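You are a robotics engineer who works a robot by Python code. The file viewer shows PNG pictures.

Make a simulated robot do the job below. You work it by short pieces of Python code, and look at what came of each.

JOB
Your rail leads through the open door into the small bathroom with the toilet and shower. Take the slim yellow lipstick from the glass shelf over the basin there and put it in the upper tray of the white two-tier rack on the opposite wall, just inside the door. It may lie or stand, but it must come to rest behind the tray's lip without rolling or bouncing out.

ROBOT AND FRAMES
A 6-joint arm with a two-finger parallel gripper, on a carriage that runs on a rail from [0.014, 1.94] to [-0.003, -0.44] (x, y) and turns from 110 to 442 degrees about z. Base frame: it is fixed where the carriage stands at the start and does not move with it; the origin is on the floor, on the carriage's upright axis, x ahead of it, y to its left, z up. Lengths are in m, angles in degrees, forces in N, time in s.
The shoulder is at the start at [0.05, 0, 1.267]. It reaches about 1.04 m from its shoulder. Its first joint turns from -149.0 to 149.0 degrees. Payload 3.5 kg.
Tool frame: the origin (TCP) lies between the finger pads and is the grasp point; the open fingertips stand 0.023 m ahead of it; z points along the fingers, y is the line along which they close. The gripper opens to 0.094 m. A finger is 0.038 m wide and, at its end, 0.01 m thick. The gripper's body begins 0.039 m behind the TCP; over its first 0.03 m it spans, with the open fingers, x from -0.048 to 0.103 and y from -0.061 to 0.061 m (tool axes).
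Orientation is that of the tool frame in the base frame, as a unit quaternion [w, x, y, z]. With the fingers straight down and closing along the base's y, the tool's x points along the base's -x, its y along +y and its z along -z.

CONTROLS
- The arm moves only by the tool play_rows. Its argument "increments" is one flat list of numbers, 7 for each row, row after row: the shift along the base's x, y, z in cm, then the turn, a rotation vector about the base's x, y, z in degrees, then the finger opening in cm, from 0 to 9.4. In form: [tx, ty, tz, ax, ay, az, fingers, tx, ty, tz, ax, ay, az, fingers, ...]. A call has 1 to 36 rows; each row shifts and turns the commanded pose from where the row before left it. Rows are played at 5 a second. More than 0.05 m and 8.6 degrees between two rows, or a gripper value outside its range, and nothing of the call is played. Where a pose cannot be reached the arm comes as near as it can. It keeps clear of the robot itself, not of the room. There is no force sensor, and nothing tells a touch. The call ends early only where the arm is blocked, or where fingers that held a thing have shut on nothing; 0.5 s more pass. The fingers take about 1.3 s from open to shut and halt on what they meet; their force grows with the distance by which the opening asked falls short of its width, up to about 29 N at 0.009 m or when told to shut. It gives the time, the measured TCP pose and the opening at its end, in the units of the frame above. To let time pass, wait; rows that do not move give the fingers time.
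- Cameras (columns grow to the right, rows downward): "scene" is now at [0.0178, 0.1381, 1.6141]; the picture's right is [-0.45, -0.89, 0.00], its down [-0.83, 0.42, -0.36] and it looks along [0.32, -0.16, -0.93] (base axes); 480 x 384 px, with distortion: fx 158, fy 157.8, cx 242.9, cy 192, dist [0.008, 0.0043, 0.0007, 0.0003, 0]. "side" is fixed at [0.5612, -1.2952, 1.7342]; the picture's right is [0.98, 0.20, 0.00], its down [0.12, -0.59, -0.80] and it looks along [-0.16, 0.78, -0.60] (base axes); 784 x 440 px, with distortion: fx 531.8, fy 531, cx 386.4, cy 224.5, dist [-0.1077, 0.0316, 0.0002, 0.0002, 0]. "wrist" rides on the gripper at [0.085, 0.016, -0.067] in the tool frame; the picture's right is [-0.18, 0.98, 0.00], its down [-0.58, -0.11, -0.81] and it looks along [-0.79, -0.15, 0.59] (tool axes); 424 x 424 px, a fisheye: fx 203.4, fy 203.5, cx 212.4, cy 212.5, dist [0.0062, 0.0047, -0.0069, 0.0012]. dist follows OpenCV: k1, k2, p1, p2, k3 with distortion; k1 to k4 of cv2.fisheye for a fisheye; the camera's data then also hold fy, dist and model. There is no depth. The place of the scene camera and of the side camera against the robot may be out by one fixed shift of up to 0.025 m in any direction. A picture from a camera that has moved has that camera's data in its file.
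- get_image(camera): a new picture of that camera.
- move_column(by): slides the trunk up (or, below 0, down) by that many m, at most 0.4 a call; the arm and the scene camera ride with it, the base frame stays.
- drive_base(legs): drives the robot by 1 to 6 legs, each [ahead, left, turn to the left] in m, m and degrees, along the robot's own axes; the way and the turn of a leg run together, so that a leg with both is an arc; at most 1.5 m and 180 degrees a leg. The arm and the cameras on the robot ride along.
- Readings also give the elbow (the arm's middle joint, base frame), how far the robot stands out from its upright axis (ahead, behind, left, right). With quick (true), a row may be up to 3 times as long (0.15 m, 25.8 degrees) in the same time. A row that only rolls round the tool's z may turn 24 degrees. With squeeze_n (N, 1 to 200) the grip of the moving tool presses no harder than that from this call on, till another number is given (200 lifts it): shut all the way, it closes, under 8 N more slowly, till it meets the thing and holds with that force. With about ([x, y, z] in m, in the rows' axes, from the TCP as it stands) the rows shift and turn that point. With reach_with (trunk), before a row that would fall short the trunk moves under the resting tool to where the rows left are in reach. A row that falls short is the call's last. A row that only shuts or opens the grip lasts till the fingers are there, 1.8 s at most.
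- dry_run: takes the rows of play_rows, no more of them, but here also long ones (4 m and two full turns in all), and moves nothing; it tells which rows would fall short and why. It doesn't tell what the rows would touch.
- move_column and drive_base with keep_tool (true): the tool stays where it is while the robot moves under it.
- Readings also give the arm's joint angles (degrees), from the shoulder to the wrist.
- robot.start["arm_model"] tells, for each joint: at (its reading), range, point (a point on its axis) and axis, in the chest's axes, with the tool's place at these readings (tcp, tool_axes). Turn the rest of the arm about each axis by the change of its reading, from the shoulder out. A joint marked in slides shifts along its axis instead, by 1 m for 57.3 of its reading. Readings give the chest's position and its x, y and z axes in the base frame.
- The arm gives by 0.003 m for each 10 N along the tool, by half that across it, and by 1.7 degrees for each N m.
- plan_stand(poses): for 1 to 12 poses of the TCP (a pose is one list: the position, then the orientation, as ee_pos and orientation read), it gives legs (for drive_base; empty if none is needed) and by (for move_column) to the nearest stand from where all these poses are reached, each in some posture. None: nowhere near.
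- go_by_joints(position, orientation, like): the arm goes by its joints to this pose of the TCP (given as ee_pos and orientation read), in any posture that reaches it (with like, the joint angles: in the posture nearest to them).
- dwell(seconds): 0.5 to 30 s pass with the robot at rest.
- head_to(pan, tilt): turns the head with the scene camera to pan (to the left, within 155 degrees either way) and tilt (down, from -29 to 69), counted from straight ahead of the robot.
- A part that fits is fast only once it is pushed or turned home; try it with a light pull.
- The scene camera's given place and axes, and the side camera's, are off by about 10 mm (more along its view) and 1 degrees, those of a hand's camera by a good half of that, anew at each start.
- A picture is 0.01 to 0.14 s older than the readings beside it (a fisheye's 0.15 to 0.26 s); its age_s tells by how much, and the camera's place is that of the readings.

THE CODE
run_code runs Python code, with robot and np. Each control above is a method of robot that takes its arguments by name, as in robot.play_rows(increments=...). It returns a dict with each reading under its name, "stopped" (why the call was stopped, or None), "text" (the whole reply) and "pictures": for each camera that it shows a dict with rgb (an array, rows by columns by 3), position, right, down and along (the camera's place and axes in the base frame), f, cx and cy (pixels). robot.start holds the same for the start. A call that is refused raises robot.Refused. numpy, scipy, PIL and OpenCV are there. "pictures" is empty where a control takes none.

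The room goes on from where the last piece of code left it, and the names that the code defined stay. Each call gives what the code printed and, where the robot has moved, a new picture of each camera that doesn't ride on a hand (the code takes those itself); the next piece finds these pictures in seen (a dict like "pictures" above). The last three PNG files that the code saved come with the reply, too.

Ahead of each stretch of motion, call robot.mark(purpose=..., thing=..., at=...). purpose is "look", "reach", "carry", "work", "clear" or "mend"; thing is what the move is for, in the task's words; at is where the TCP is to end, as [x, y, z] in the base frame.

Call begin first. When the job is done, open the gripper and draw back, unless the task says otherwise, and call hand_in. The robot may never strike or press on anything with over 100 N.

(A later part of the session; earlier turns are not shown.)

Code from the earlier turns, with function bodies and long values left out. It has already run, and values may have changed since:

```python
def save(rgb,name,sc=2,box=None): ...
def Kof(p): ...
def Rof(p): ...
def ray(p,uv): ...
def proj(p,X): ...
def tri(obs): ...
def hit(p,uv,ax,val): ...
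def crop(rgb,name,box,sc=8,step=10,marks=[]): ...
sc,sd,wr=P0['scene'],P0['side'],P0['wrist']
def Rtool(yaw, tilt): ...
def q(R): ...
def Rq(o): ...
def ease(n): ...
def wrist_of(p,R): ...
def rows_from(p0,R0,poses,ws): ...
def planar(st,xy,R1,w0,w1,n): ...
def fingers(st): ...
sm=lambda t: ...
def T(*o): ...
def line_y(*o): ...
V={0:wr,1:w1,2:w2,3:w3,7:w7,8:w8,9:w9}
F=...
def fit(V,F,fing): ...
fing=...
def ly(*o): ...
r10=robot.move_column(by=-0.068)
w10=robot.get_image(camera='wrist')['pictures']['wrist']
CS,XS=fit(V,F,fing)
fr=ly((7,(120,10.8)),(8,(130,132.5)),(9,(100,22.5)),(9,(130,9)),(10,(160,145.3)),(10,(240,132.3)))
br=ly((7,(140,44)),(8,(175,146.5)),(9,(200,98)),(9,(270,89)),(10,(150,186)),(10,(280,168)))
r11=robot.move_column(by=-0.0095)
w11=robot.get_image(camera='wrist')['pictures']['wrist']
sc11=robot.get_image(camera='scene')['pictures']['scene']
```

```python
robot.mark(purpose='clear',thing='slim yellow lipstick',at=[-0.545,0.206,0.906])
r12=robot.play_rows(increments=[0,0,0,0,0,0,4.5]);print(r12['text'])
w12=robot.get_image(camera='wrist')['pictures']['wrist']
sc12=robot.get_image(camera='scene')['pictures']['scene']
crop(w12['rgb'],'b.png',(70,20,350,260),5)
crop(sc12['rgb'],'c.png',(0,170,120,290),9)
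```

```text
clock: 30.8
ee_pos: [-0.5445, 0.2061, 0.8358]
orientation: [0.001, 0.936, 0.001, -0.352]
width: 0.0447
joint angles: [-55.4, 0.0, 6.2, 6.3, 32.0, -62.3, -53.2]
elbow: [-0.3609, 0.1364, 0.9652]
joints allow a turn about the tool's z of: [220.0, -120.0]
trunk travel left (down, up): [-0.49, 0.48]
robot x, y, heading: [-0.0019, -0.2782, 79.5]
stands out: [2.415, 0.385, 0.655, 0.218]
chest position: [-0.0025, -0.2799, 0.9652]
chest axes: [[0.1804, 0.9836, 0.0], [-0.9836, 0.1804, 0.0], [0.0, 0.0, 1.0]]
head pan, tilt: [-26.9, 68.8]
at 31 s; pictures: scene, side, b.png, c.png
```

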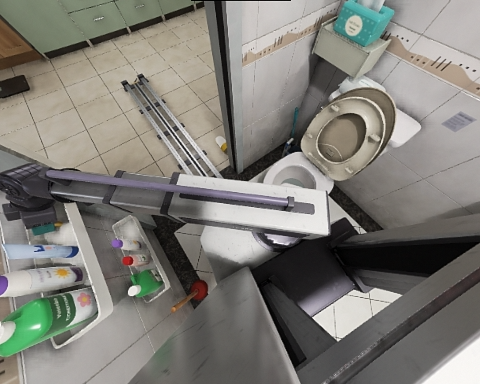

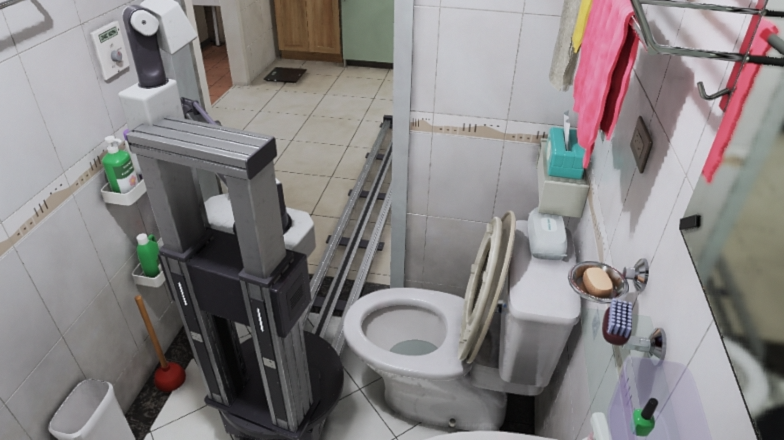

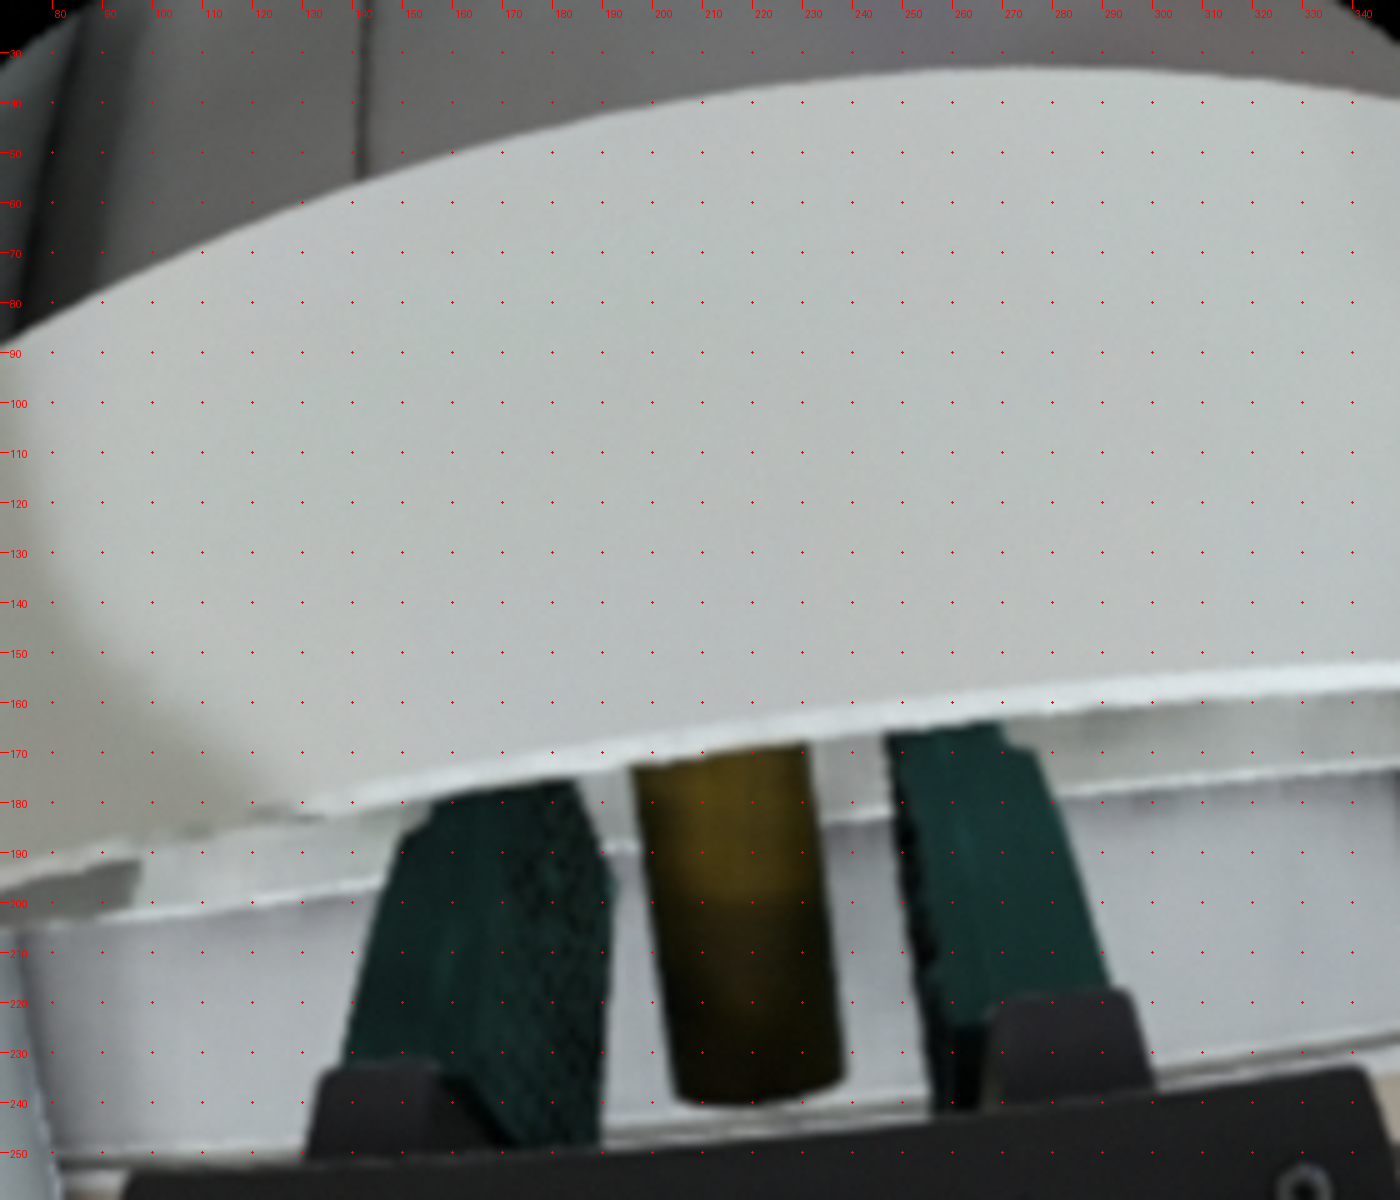

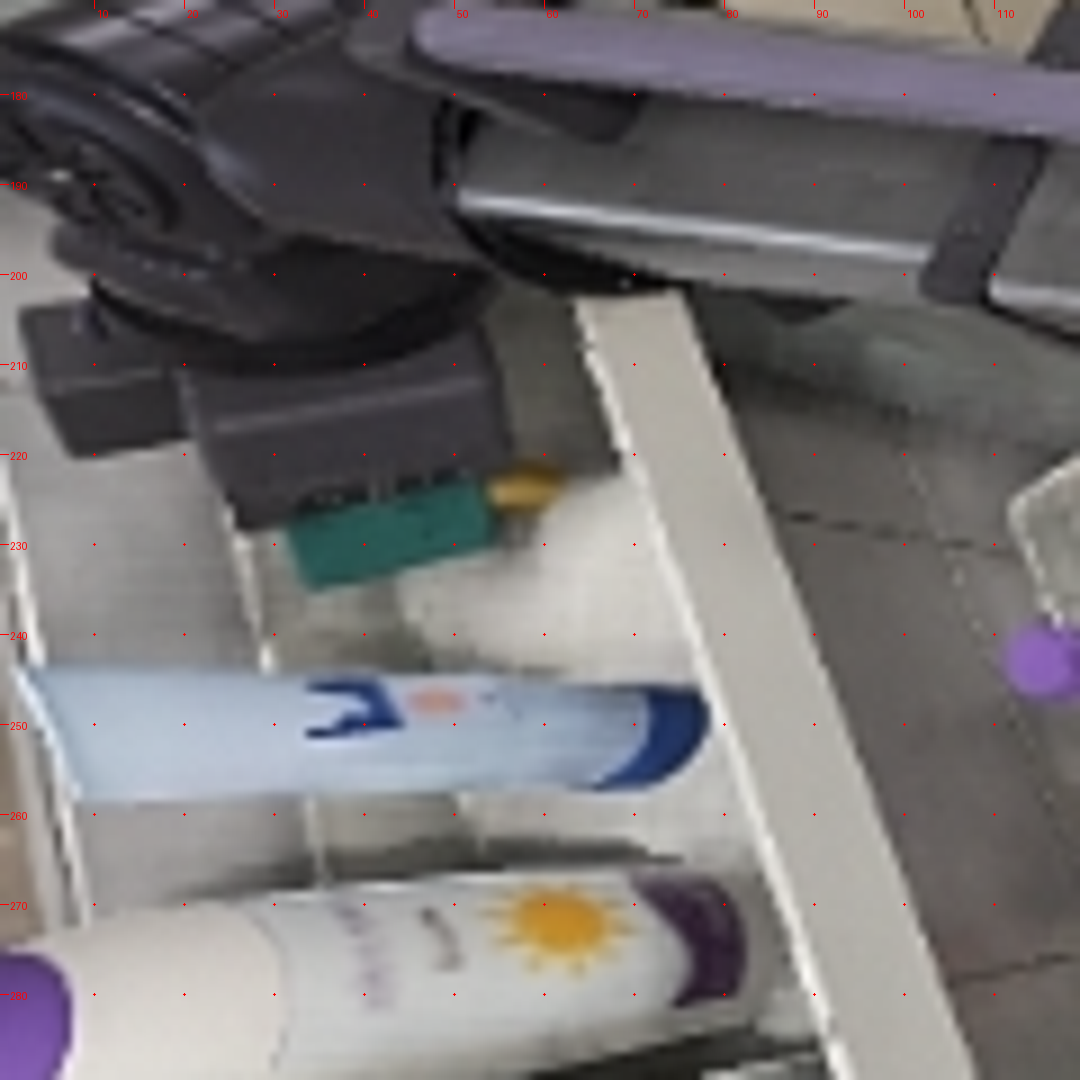

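```python
robot.mark(purpose='clear',thing='slim yellow lipstick',at=[-0.40,0.18,0.916])
r13=robot.move_column(by=0.08);print(r13['ee_pos'],r13['stopped'])
rows,pe=planar(r13,(-0.40,0.18),Rq(r13['orientation']),4.5,9.4,8)
d=robot.dry_run(increments=rows)['text'];print(d)
if 'every row' in d and r13['ee_pos'][2]>0.9:
    r14=robot.play_rows(increments=rows);print(r14['text'])
w14=robot.get_image(camera='wrist')['pictures']['wrist']
sc14=robot.get_image(camera='scene')['pictures']['scene']
sd14=robot.get_image(camera='side')['pictures']['side']
save(np.ascontiguousarray(w14['rgb'][::-1,::-1]),'a.png',2)
crop(sc14['rgb'],'b.png',(10,170,190,340),6)
save(np.vstack([sd['rgb'],sd14['rgb']]),'c.png',1.5)
```

```text
[-0.544, 0.2053, 0.9166] None
every row is in reach
clock: 34.8
ee_pos: [-0.4013, 0.181, 0.9157]
orientation: [0.0, 0.935, 0.002, -0.354]
width: 0.0923
joint angles: [-46.0, 0.0, 3.0, 3.1, 35.8, -67.4, -62.0]
elbow: [-0.2319, 0.0984, 1.0422]
joints allow a turn about the tool's z of: [230.0, -110.0]
trunk travel left (down, up): [-0.57, 0.4]
robot x, y, heading: [-0.0019, -0.2782, 79.5]
stands out: [2.415, 0.385, 0.54, 0.218]
chest position: [-0.0036, -0.2801, 1.0439]
chest axes: [[0.1804, 0.9836, 0.0], [-0.9836, 0.1804, 0.0], [0.0, 0.0, 1.0]]
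head pan, tilt: [-26.9, 68.8]
at 35 s; pictures: scene, side, a.png, b.png, c.png
```

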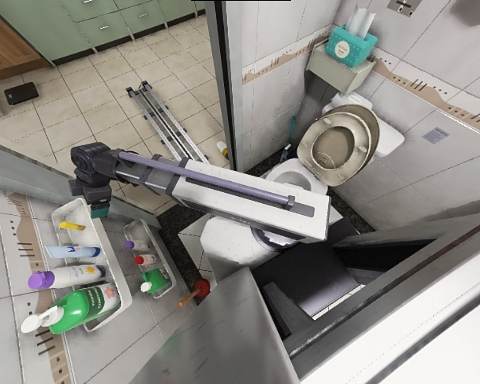

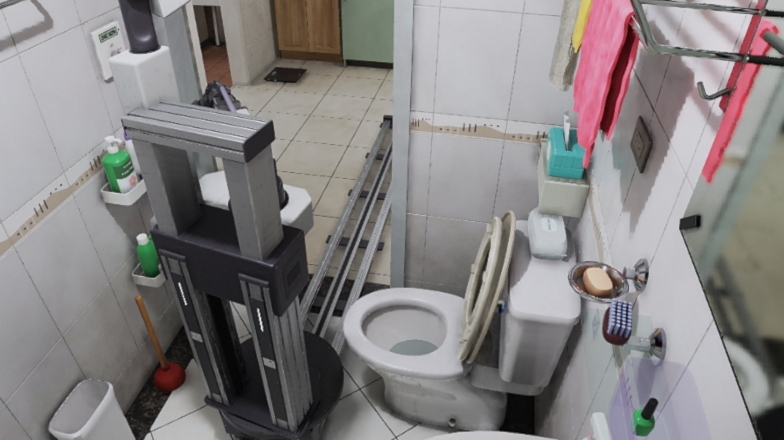

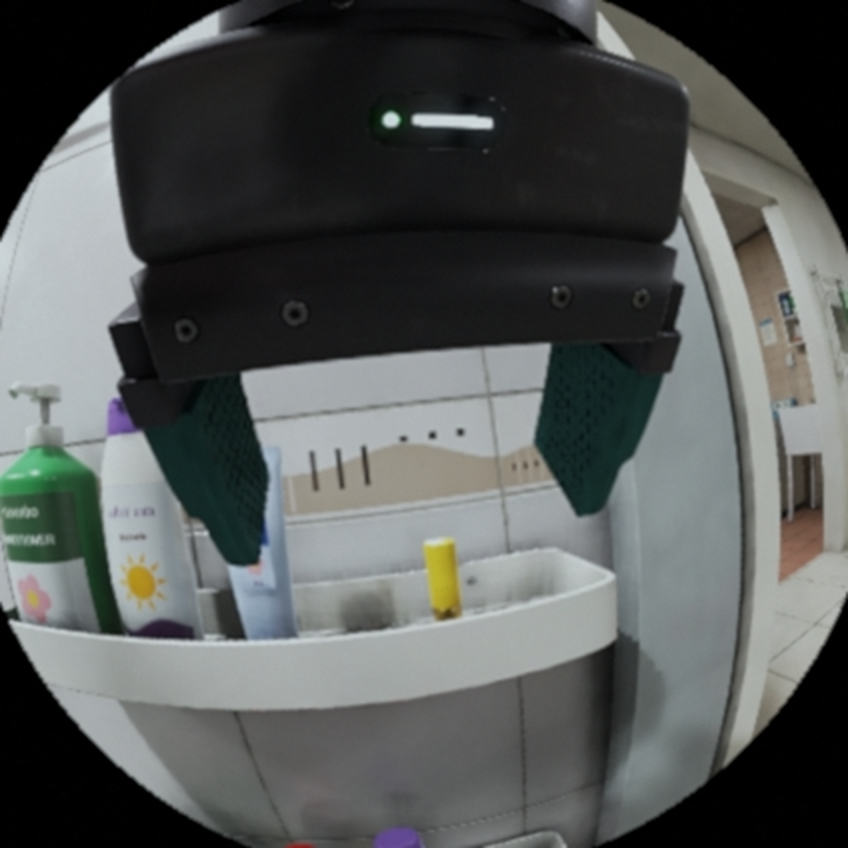

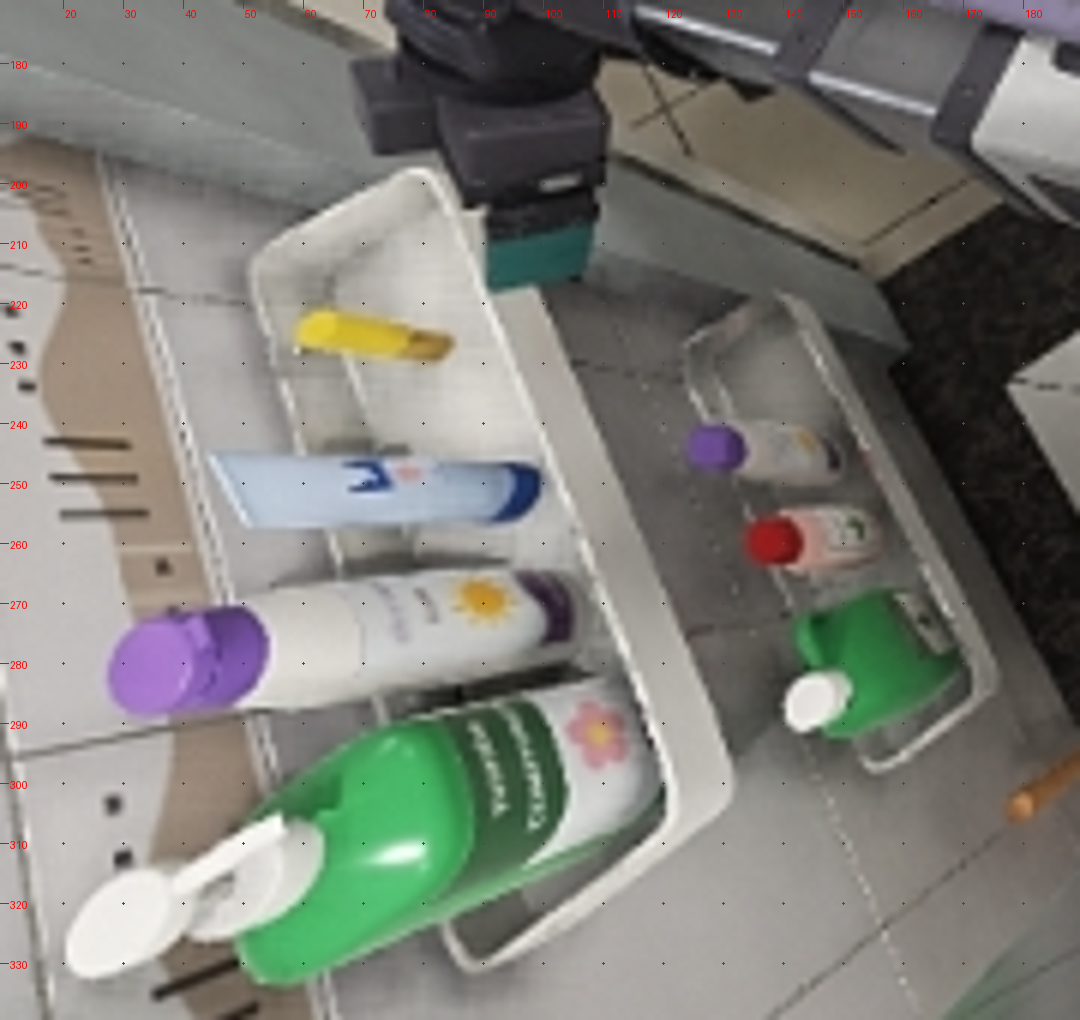

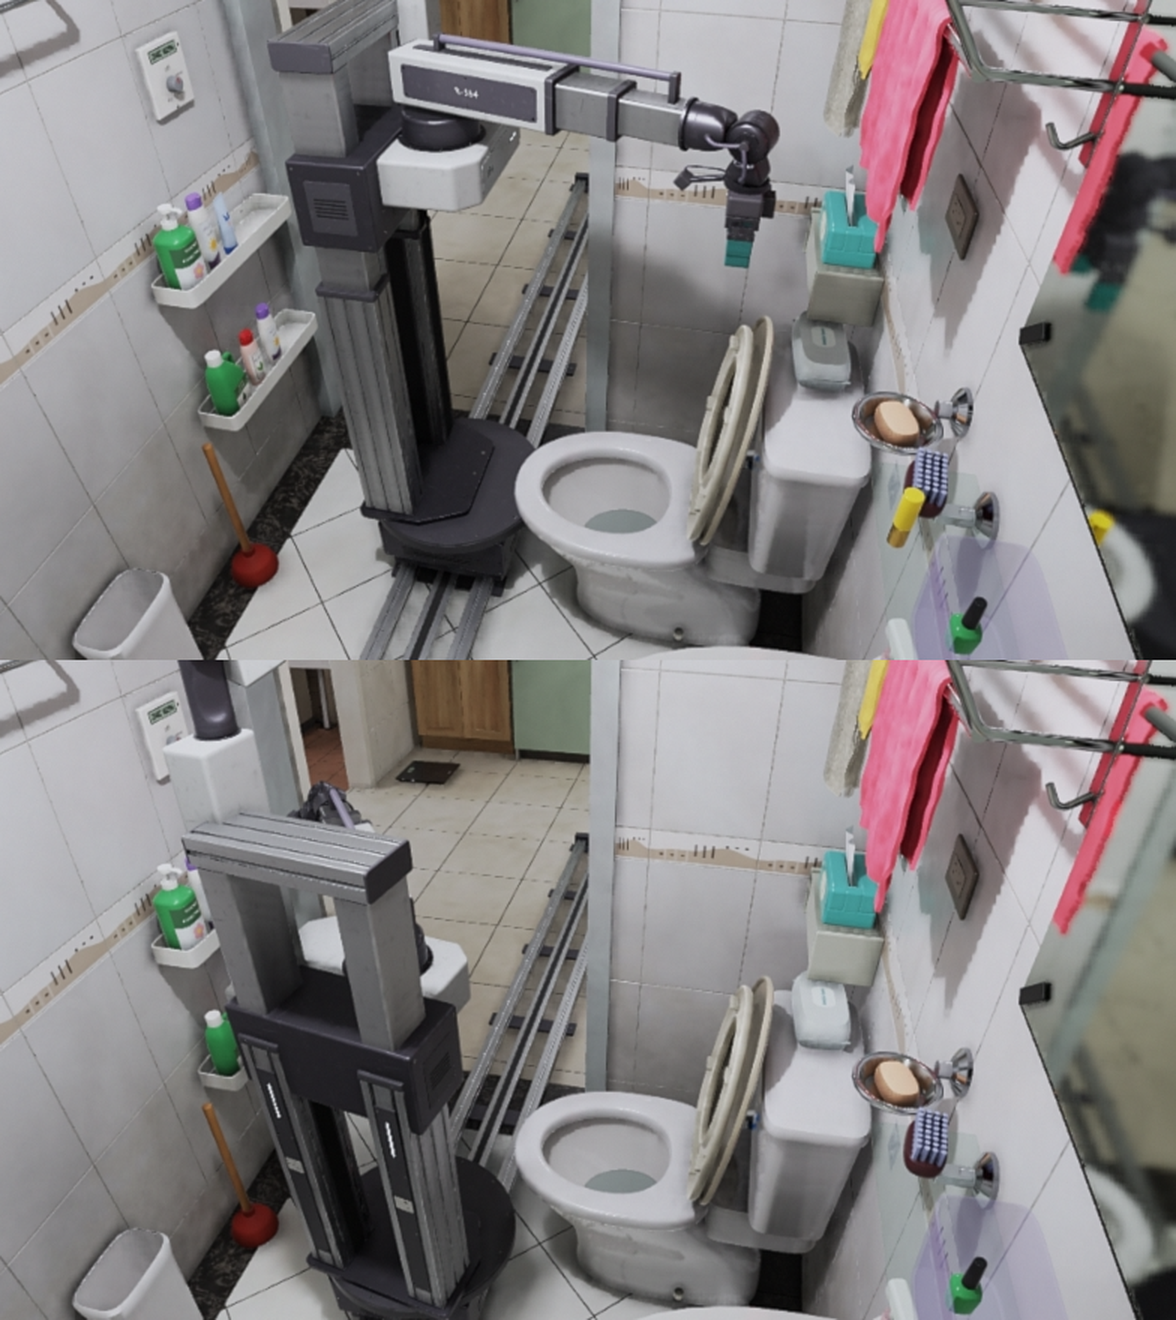

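Request:
hand_in()

```text
Handed in.
```

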